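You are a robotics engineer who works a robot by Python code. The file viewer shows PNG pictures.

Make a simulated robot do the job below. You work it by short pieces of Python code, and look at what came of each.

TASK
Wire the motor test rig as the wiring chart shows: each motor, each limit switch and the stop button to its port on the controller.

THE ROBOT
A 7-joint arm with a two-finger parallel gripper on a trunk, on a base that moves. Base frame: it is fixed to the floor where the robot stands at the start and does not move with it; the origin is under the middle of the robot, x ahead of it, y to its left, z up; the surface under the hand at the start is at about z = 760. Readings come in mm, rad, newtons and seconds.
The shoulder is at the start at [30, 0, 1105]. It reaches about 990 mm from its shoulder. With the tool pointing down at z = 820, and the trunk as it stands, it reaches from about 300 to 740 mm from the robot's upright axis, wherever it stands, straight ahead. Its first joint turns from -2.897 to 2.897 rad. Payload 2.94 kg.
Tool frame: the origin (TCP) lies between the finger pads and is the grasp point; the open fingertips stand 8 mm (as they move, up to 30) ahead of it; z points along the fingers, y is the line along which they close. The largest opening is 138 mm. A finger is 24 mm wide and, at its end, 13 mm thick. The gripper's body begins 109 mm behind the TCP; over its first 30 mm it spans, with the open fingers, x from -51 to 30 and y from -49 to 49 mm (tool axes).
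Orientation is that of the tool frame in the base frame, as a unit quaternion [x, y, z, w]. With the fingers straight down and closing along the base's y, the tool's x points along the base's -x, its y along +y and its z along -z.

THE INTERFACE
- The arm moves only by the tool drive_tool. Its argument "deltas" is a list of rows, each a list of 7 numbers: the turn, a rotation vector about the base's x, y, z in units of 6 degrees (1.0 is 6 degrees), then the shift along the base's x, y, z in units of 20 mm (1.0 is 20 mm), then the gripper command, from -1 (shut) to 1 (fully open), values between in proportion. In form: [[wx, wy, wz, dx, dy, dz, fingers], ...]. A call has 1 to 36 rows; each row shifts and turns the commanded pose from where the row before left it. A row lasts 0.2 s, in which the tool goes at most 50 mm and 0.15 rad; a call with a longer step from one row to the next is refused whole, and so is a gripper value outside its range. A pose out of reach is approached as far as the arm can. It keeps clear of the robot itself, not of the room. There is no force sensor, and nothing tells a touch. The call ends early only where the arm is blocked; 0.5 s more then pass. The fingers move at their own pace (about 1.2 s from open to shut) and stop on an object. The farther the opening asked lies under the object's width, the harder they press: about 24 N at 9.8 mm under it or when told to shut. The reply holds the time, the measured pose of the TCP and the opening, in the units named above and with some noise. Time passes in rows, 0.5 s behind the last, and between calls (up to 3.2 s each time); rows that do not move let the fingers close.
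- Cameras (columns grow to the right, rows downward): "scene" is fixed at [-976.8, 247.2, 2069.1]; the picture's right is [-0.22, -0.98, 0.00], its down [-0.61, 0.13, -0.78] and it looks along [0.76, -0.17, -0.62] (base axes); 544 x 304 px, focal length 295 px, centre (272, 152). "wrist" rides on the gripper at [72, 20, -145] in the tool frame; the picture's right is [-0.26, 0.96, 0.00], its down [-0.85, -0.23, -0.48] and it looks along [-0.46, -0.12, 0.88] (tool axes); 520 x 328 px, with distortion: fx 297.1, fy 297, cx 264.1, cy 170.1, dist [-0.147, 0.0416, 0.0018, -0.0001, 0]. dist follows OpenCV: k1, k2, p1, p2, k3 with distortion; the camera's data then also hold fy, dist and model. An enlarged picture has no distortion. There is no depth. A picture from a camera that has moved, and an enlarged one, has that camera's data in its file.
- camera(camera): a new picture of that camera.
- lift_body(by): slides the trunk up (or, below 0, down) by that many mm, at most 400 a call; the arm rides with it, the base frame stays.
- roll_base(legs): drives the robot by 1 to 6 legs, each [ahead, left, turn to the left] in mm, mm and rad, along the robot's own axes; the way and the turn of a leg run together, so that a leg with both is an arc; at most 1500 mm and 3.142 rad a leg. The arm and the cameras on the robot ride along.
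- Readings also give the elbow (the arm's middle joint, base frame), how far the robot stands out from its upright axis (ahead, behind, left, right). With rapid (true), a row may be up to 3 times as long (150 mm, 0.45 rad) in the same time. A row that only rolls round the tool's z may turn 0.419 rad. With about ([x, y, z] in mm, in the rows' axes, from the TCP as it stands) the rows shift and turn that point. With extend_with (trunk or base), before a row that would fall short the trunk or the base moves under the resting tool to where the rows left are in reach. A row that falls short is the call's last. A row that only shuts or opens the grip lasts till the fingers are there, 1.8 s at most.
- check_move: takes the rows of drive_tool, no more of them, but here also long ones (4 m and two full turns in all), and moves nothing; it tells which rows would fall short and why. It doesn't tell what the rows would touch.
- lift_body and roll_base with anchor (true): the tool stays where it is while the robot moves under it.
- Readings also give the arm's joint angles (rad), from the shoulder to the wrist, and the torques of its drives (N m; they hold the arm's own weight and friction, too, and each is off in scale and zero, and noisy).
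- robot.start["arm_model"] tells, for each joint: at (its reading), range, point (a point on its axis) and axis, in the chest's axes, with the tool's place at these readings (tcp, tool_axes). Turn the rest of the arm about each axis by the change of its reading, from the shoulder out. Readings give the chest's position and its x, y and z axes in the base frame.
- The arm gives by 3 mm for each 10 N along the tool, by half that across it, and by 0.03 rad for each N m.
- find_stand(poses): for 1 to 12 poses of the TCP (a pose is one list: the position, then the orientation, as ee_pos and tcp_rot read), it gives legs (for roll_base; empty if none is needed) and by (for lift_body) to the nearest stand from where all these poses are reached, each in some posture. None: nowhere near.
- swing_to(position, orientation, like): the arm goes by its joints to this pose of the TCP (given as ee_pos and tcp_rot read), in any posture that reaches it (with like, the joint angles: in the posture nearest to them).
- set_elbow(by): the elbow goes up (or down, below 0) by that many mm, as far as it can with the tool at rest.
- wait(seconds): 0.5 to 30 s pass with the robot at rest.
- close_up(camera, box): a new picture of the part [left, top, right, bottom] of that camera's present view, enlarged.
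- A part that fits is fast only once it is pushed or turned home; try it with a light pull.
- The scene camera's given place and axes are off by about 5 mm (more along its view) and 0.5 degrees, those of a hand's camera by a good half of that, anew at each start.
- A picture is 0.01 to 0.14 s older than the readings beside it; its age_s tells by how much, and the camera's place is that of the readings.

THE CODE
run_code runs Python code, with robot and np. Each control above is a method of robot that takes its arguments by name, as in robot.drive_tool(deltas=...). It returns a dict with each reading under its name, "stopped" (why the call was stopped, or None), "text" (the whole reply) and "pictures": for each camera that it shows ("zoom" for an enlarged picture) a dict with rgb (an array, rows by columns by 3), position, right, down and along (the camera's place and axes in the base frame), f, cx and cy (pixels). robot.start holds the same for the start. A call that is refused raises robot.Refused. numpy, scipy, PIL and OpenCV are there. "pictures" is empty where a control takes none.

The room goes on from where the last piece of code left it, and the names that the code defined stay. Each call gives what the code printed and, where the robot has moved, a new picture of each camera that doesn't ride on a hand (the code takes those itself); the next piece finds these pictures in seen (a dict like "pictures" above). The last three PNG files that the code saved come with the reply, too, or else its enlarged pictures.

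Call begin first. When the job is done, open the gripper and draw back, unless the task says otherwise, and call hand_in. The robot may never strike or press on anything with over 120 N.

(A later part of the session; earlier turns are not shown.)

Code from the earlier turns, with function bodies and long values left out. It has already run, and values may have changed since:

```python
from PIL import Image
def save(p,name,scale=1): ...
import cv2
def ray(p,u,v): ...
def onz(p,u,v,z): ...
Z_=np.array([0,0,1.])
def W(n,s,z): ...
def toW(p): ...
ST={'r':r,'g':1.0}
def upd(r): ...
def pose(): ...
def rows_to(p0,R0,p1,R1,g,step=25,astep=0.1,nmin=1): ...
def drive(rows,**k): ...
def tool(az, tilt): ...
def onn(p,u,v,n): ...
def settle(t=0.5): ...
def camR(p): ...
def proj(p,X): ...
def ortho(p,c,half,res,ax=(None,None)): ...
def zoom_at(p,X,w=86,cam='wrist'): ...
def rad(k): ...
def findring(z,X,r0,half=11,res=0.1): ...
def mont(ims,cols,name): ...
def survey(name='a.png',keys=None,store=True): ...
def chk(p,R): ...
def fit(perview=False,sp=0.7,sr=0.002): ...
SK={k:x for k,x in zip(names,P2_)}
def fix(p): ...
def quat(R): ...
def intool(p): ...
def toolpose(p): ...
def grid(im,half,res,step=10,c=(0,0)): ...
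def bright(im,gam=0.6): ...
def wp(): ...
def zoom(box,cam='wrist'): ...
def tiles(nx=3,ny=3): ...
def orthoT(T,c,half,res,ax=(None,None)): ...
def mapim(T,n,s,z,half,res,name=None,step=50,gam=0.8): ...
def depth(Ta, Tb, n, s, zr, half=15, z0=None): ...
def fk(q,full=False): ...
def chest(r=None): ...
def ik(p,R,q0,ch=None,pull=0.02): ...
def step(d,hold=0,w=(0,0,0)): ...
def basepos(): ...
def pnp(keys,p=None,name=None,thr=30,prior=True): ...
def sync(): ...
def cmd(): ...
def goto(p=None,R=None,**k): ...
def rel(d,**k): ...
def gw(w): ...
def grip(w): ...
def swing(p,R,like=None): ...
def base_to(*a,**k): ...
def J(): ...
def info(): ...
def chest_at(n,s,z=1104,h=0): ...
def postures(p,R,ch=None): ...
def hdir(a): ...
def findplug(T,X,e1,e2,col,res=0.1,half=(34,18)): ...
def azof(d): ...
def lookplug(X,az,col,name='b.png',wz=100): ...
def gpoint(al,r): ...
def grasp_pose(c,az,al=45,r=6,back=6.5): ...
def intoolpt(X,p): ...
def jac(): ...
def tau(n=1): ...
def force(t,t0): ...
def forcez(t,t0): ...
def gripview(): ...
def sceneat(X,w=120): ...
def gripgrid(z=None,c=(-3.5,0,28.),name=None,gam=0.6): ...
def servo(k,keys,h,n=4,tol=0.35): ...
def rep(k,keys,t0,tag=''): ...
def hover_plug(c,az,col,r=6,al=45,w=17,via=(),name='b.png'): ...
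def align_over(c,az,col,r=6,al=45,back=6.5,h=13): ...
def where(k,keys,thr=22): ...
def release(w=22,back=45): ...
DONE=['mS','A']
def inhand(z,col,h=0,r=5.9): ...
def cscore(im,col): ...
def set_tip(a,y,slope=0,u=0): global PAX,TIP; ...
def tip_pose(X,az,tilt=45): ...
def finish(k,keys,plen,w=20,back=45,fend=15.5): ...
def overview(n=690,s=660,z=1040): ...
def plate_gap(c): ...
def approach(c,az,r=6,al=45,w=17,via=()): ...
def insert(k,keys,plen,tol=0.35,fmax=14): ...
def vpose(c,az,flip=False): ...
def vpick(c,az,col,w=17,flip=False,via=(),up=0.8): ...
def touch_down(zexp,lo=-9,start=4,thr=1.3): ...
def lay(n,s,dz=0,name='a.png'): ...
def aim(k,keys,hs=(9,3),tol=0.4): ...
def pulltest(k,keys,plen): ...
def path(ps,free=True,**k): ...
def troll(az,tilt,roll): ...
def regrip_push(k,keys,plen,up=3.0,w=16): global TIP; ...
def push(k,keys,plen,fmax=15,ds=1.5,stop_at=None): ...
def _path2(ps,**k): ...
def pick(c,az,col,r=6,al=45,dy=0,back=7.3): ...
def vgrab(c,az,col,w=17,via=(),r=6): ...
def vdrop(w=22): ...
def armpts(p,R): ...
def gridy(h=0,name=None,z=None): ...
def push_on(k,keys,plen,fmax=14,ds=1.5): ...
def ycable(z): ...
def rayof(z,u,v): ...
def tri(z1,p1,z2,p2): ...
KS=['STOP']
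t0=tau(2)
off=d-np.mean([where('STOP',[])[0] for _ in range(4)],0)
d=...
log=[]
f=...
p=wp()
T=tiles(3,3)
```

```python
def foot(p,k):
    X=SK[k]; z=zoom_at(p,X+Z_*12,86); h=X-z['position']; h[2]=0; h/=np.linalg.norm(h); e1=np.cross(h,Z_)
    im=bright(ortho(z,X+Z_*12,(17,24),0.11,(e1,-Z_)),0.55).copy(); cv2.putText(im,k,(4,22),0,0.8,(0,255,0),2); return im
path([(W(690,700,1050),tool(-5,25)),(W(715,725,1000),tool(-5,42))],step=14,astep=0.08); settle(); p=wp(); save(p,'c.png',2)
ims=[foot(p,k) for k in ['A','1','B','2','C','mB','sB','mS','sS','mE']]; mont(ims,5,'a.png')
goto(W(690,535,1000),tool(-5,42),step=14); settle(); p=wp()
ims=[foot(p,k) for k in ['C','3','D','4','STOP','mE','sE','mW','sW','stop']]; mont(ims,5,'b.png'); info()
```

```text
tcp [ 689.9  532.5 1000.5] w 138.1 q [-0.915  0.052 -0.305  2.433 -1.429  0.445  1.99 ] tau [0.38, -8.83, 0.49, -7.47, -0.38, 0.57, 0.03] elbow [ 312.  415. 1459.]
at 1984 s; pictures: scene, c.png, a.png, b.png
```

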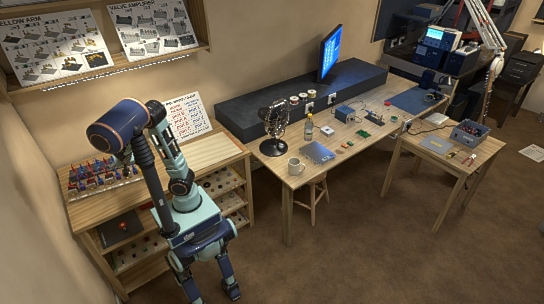

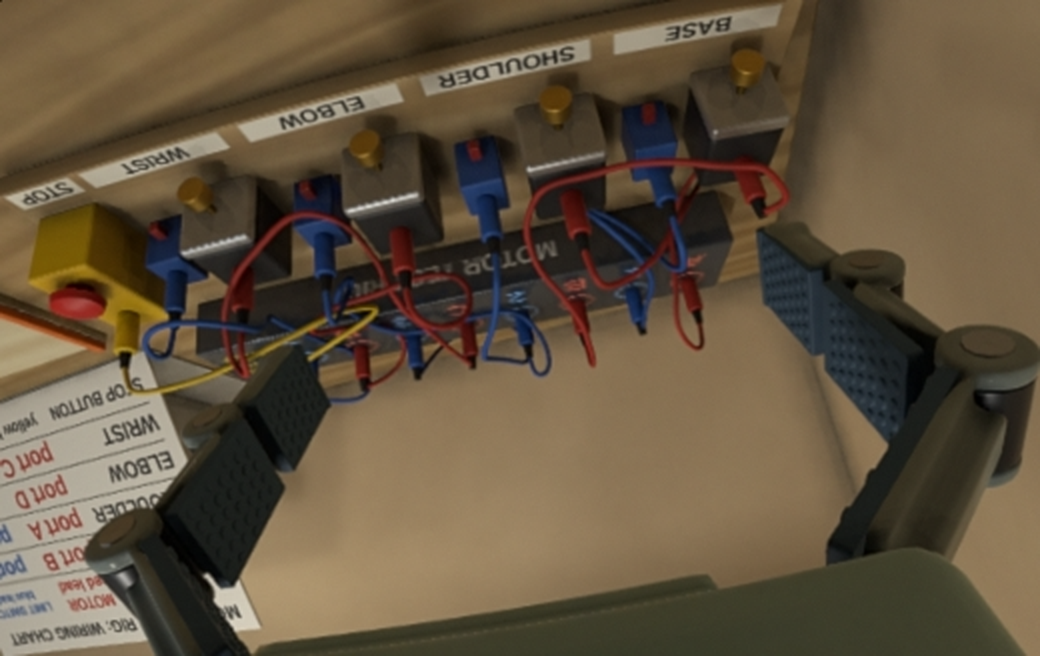

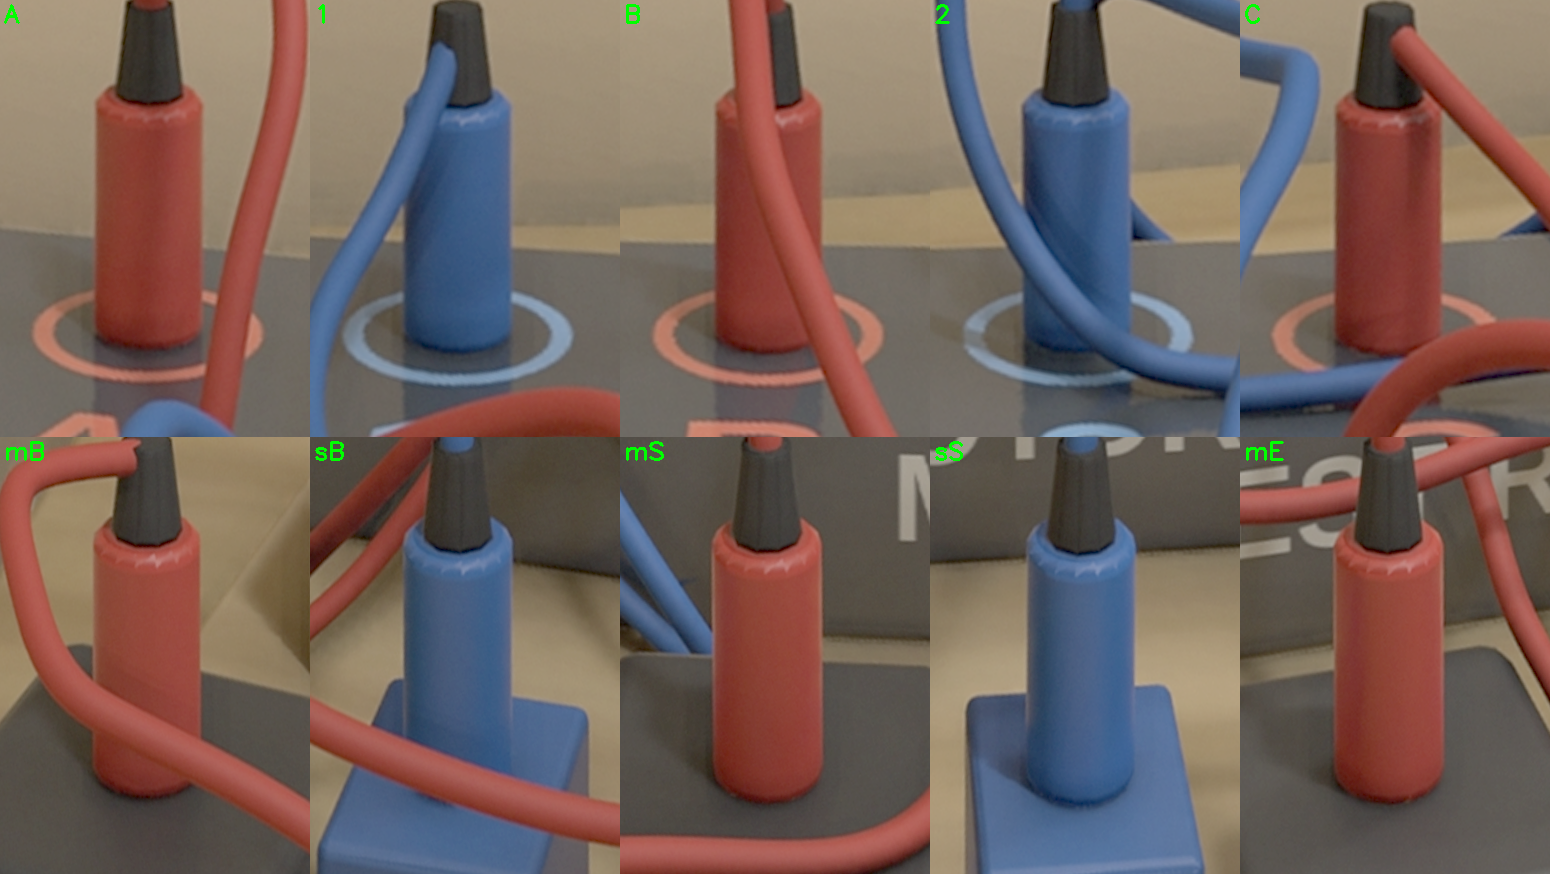

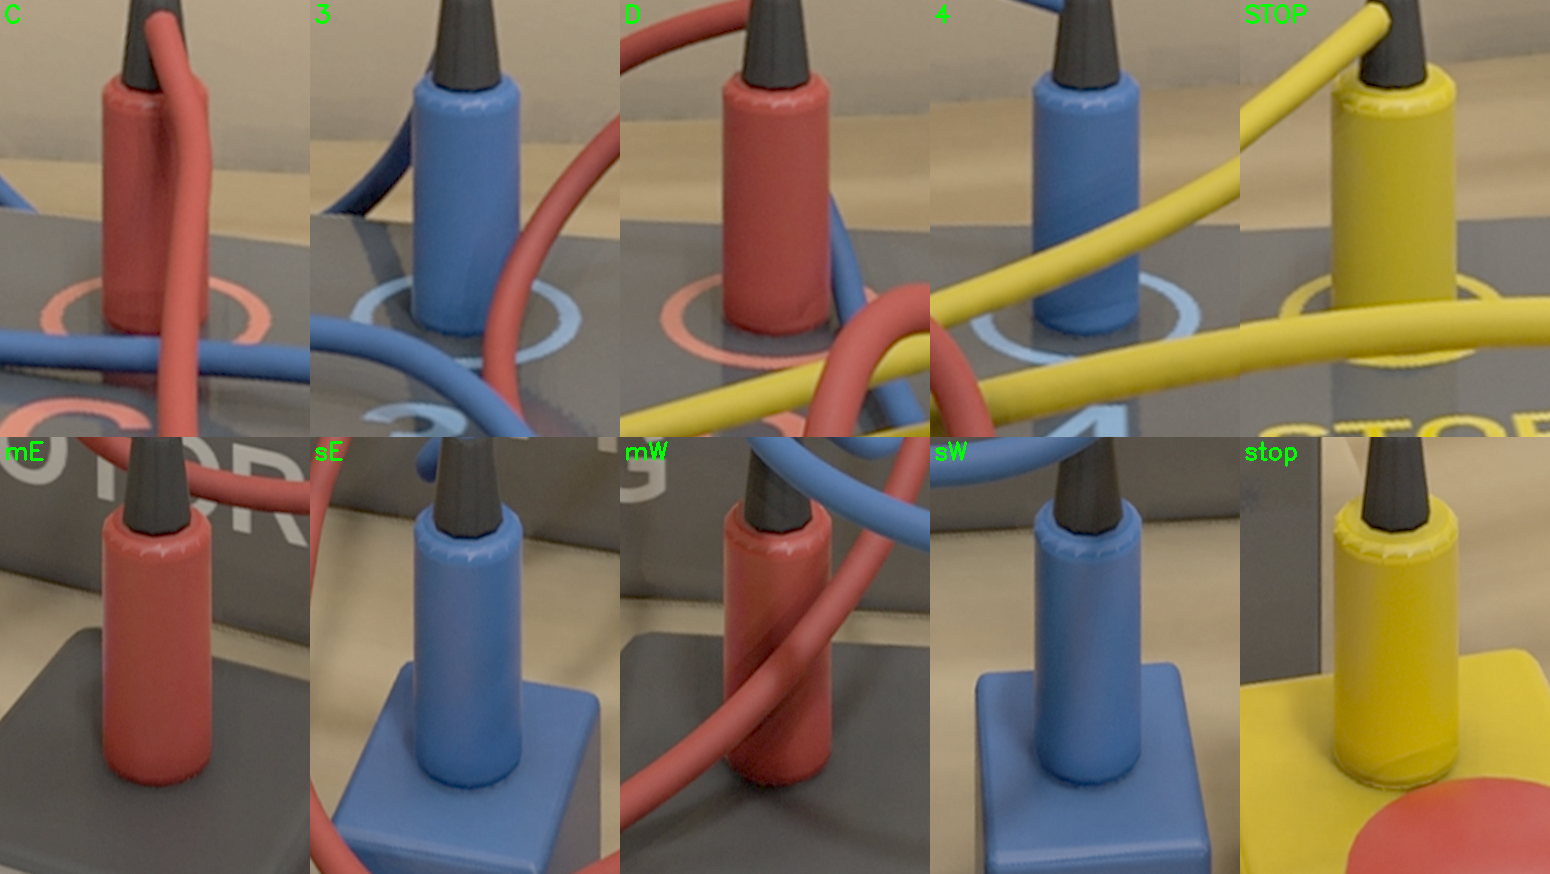

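```python
path([(W(660,500,1060),tool(-5,20)),(W(620,470,1120),tool(0,0))],step=14,astep=0.08); settle(2.0); info()
save(sceneat(W(965,100,975),95),'a.png',2)
s0=robot.start['pictures']['scene']['rgb']; s1=robot.camera(camera='scene')['pictures']['scene']['rgb']
Image.fromarray(np.vstack([s0,s1])).resize((1088,1216),Image.LANCZOS).save('b.png')
goto(W(690,600,1130),tool(0,8)); settle(); T=tiles(3,3); mapim(T,880,640,890,(260,170),0.38,'c.png'); goto(W(600,470,1130),tool(0,0)); settle(1.0); info()
```

```text
tcp [ 620.3  469.7 1120. ] w 138.1 q [-0.827 -0.061 -0.555  1.925 -0.035  1.271  0.293] tau [0.69, -7.69, 0.95, -8.8, -0.03, 0.0, 0.05] elbow [ 289.  371. 1462.]
tcp [ 600.7  470.3 1128. ] w 138.1 q [-0.895 -0.122 -0.578  1.951 -0.07   1.299  0.351] tau [0.63, -6.48, 0.99, -8.91, 0.02, 0.0, 0.02] elbow [ 276.  354. 1463.]
at 1994 s; pictures: scene, a.png, b.png, c.png
```

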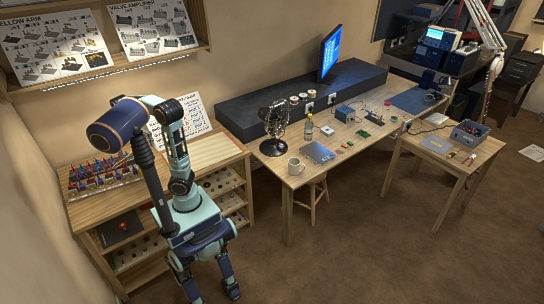

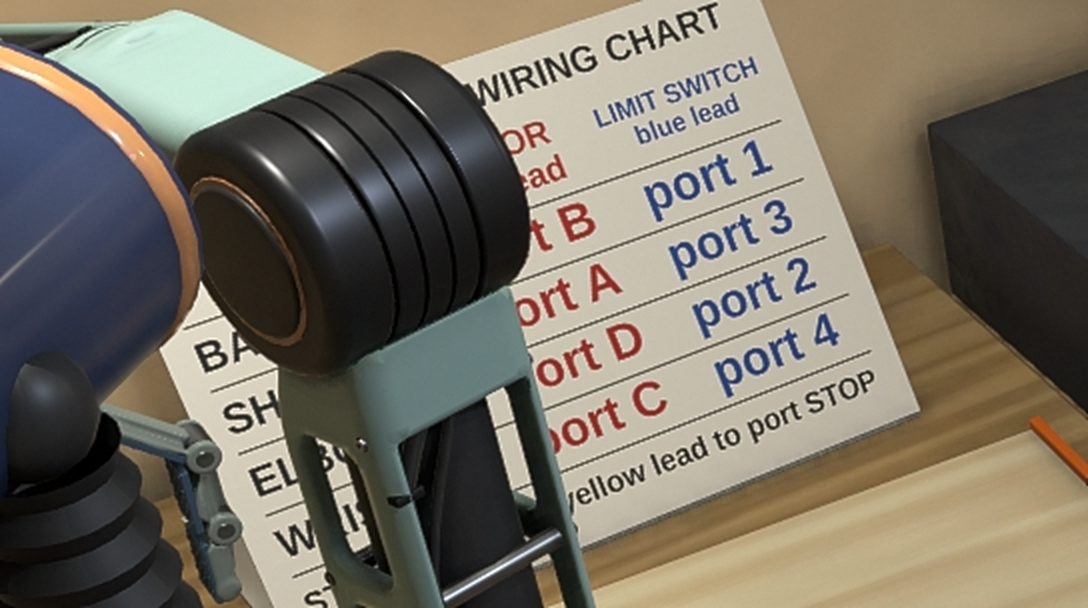

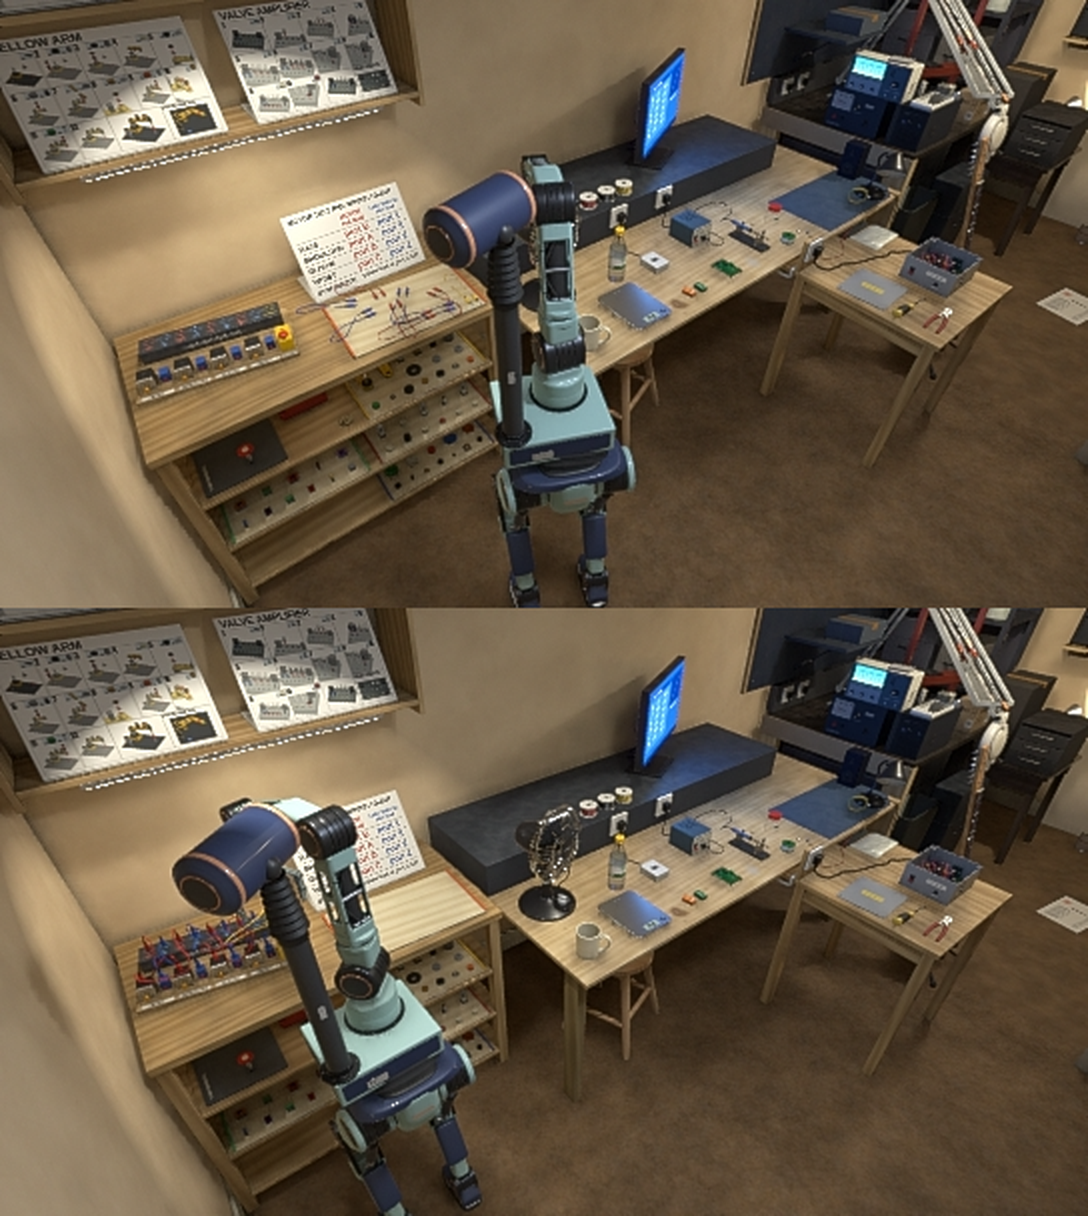

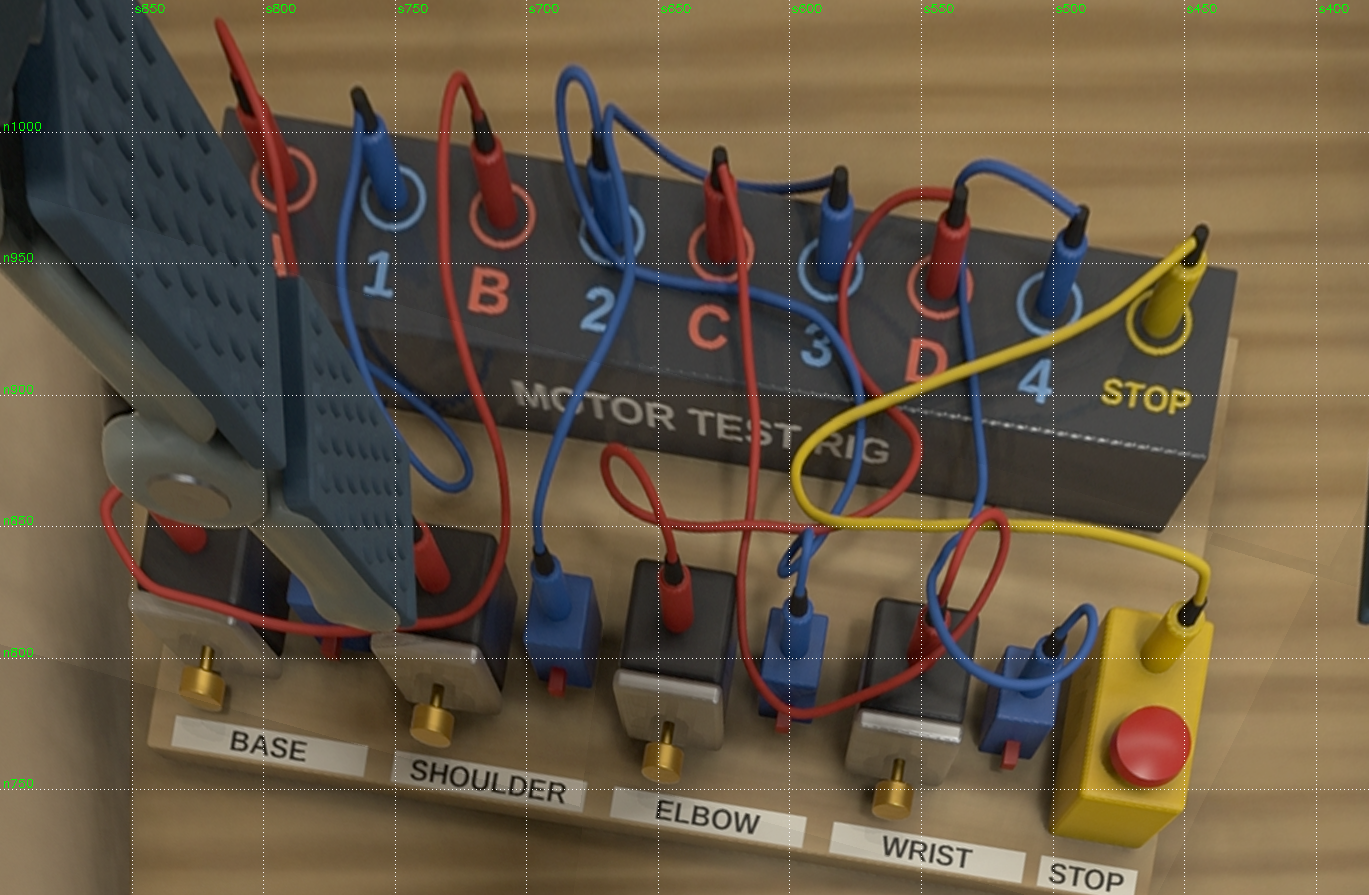

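Request:
hand_in()

```text
Handed in.
```

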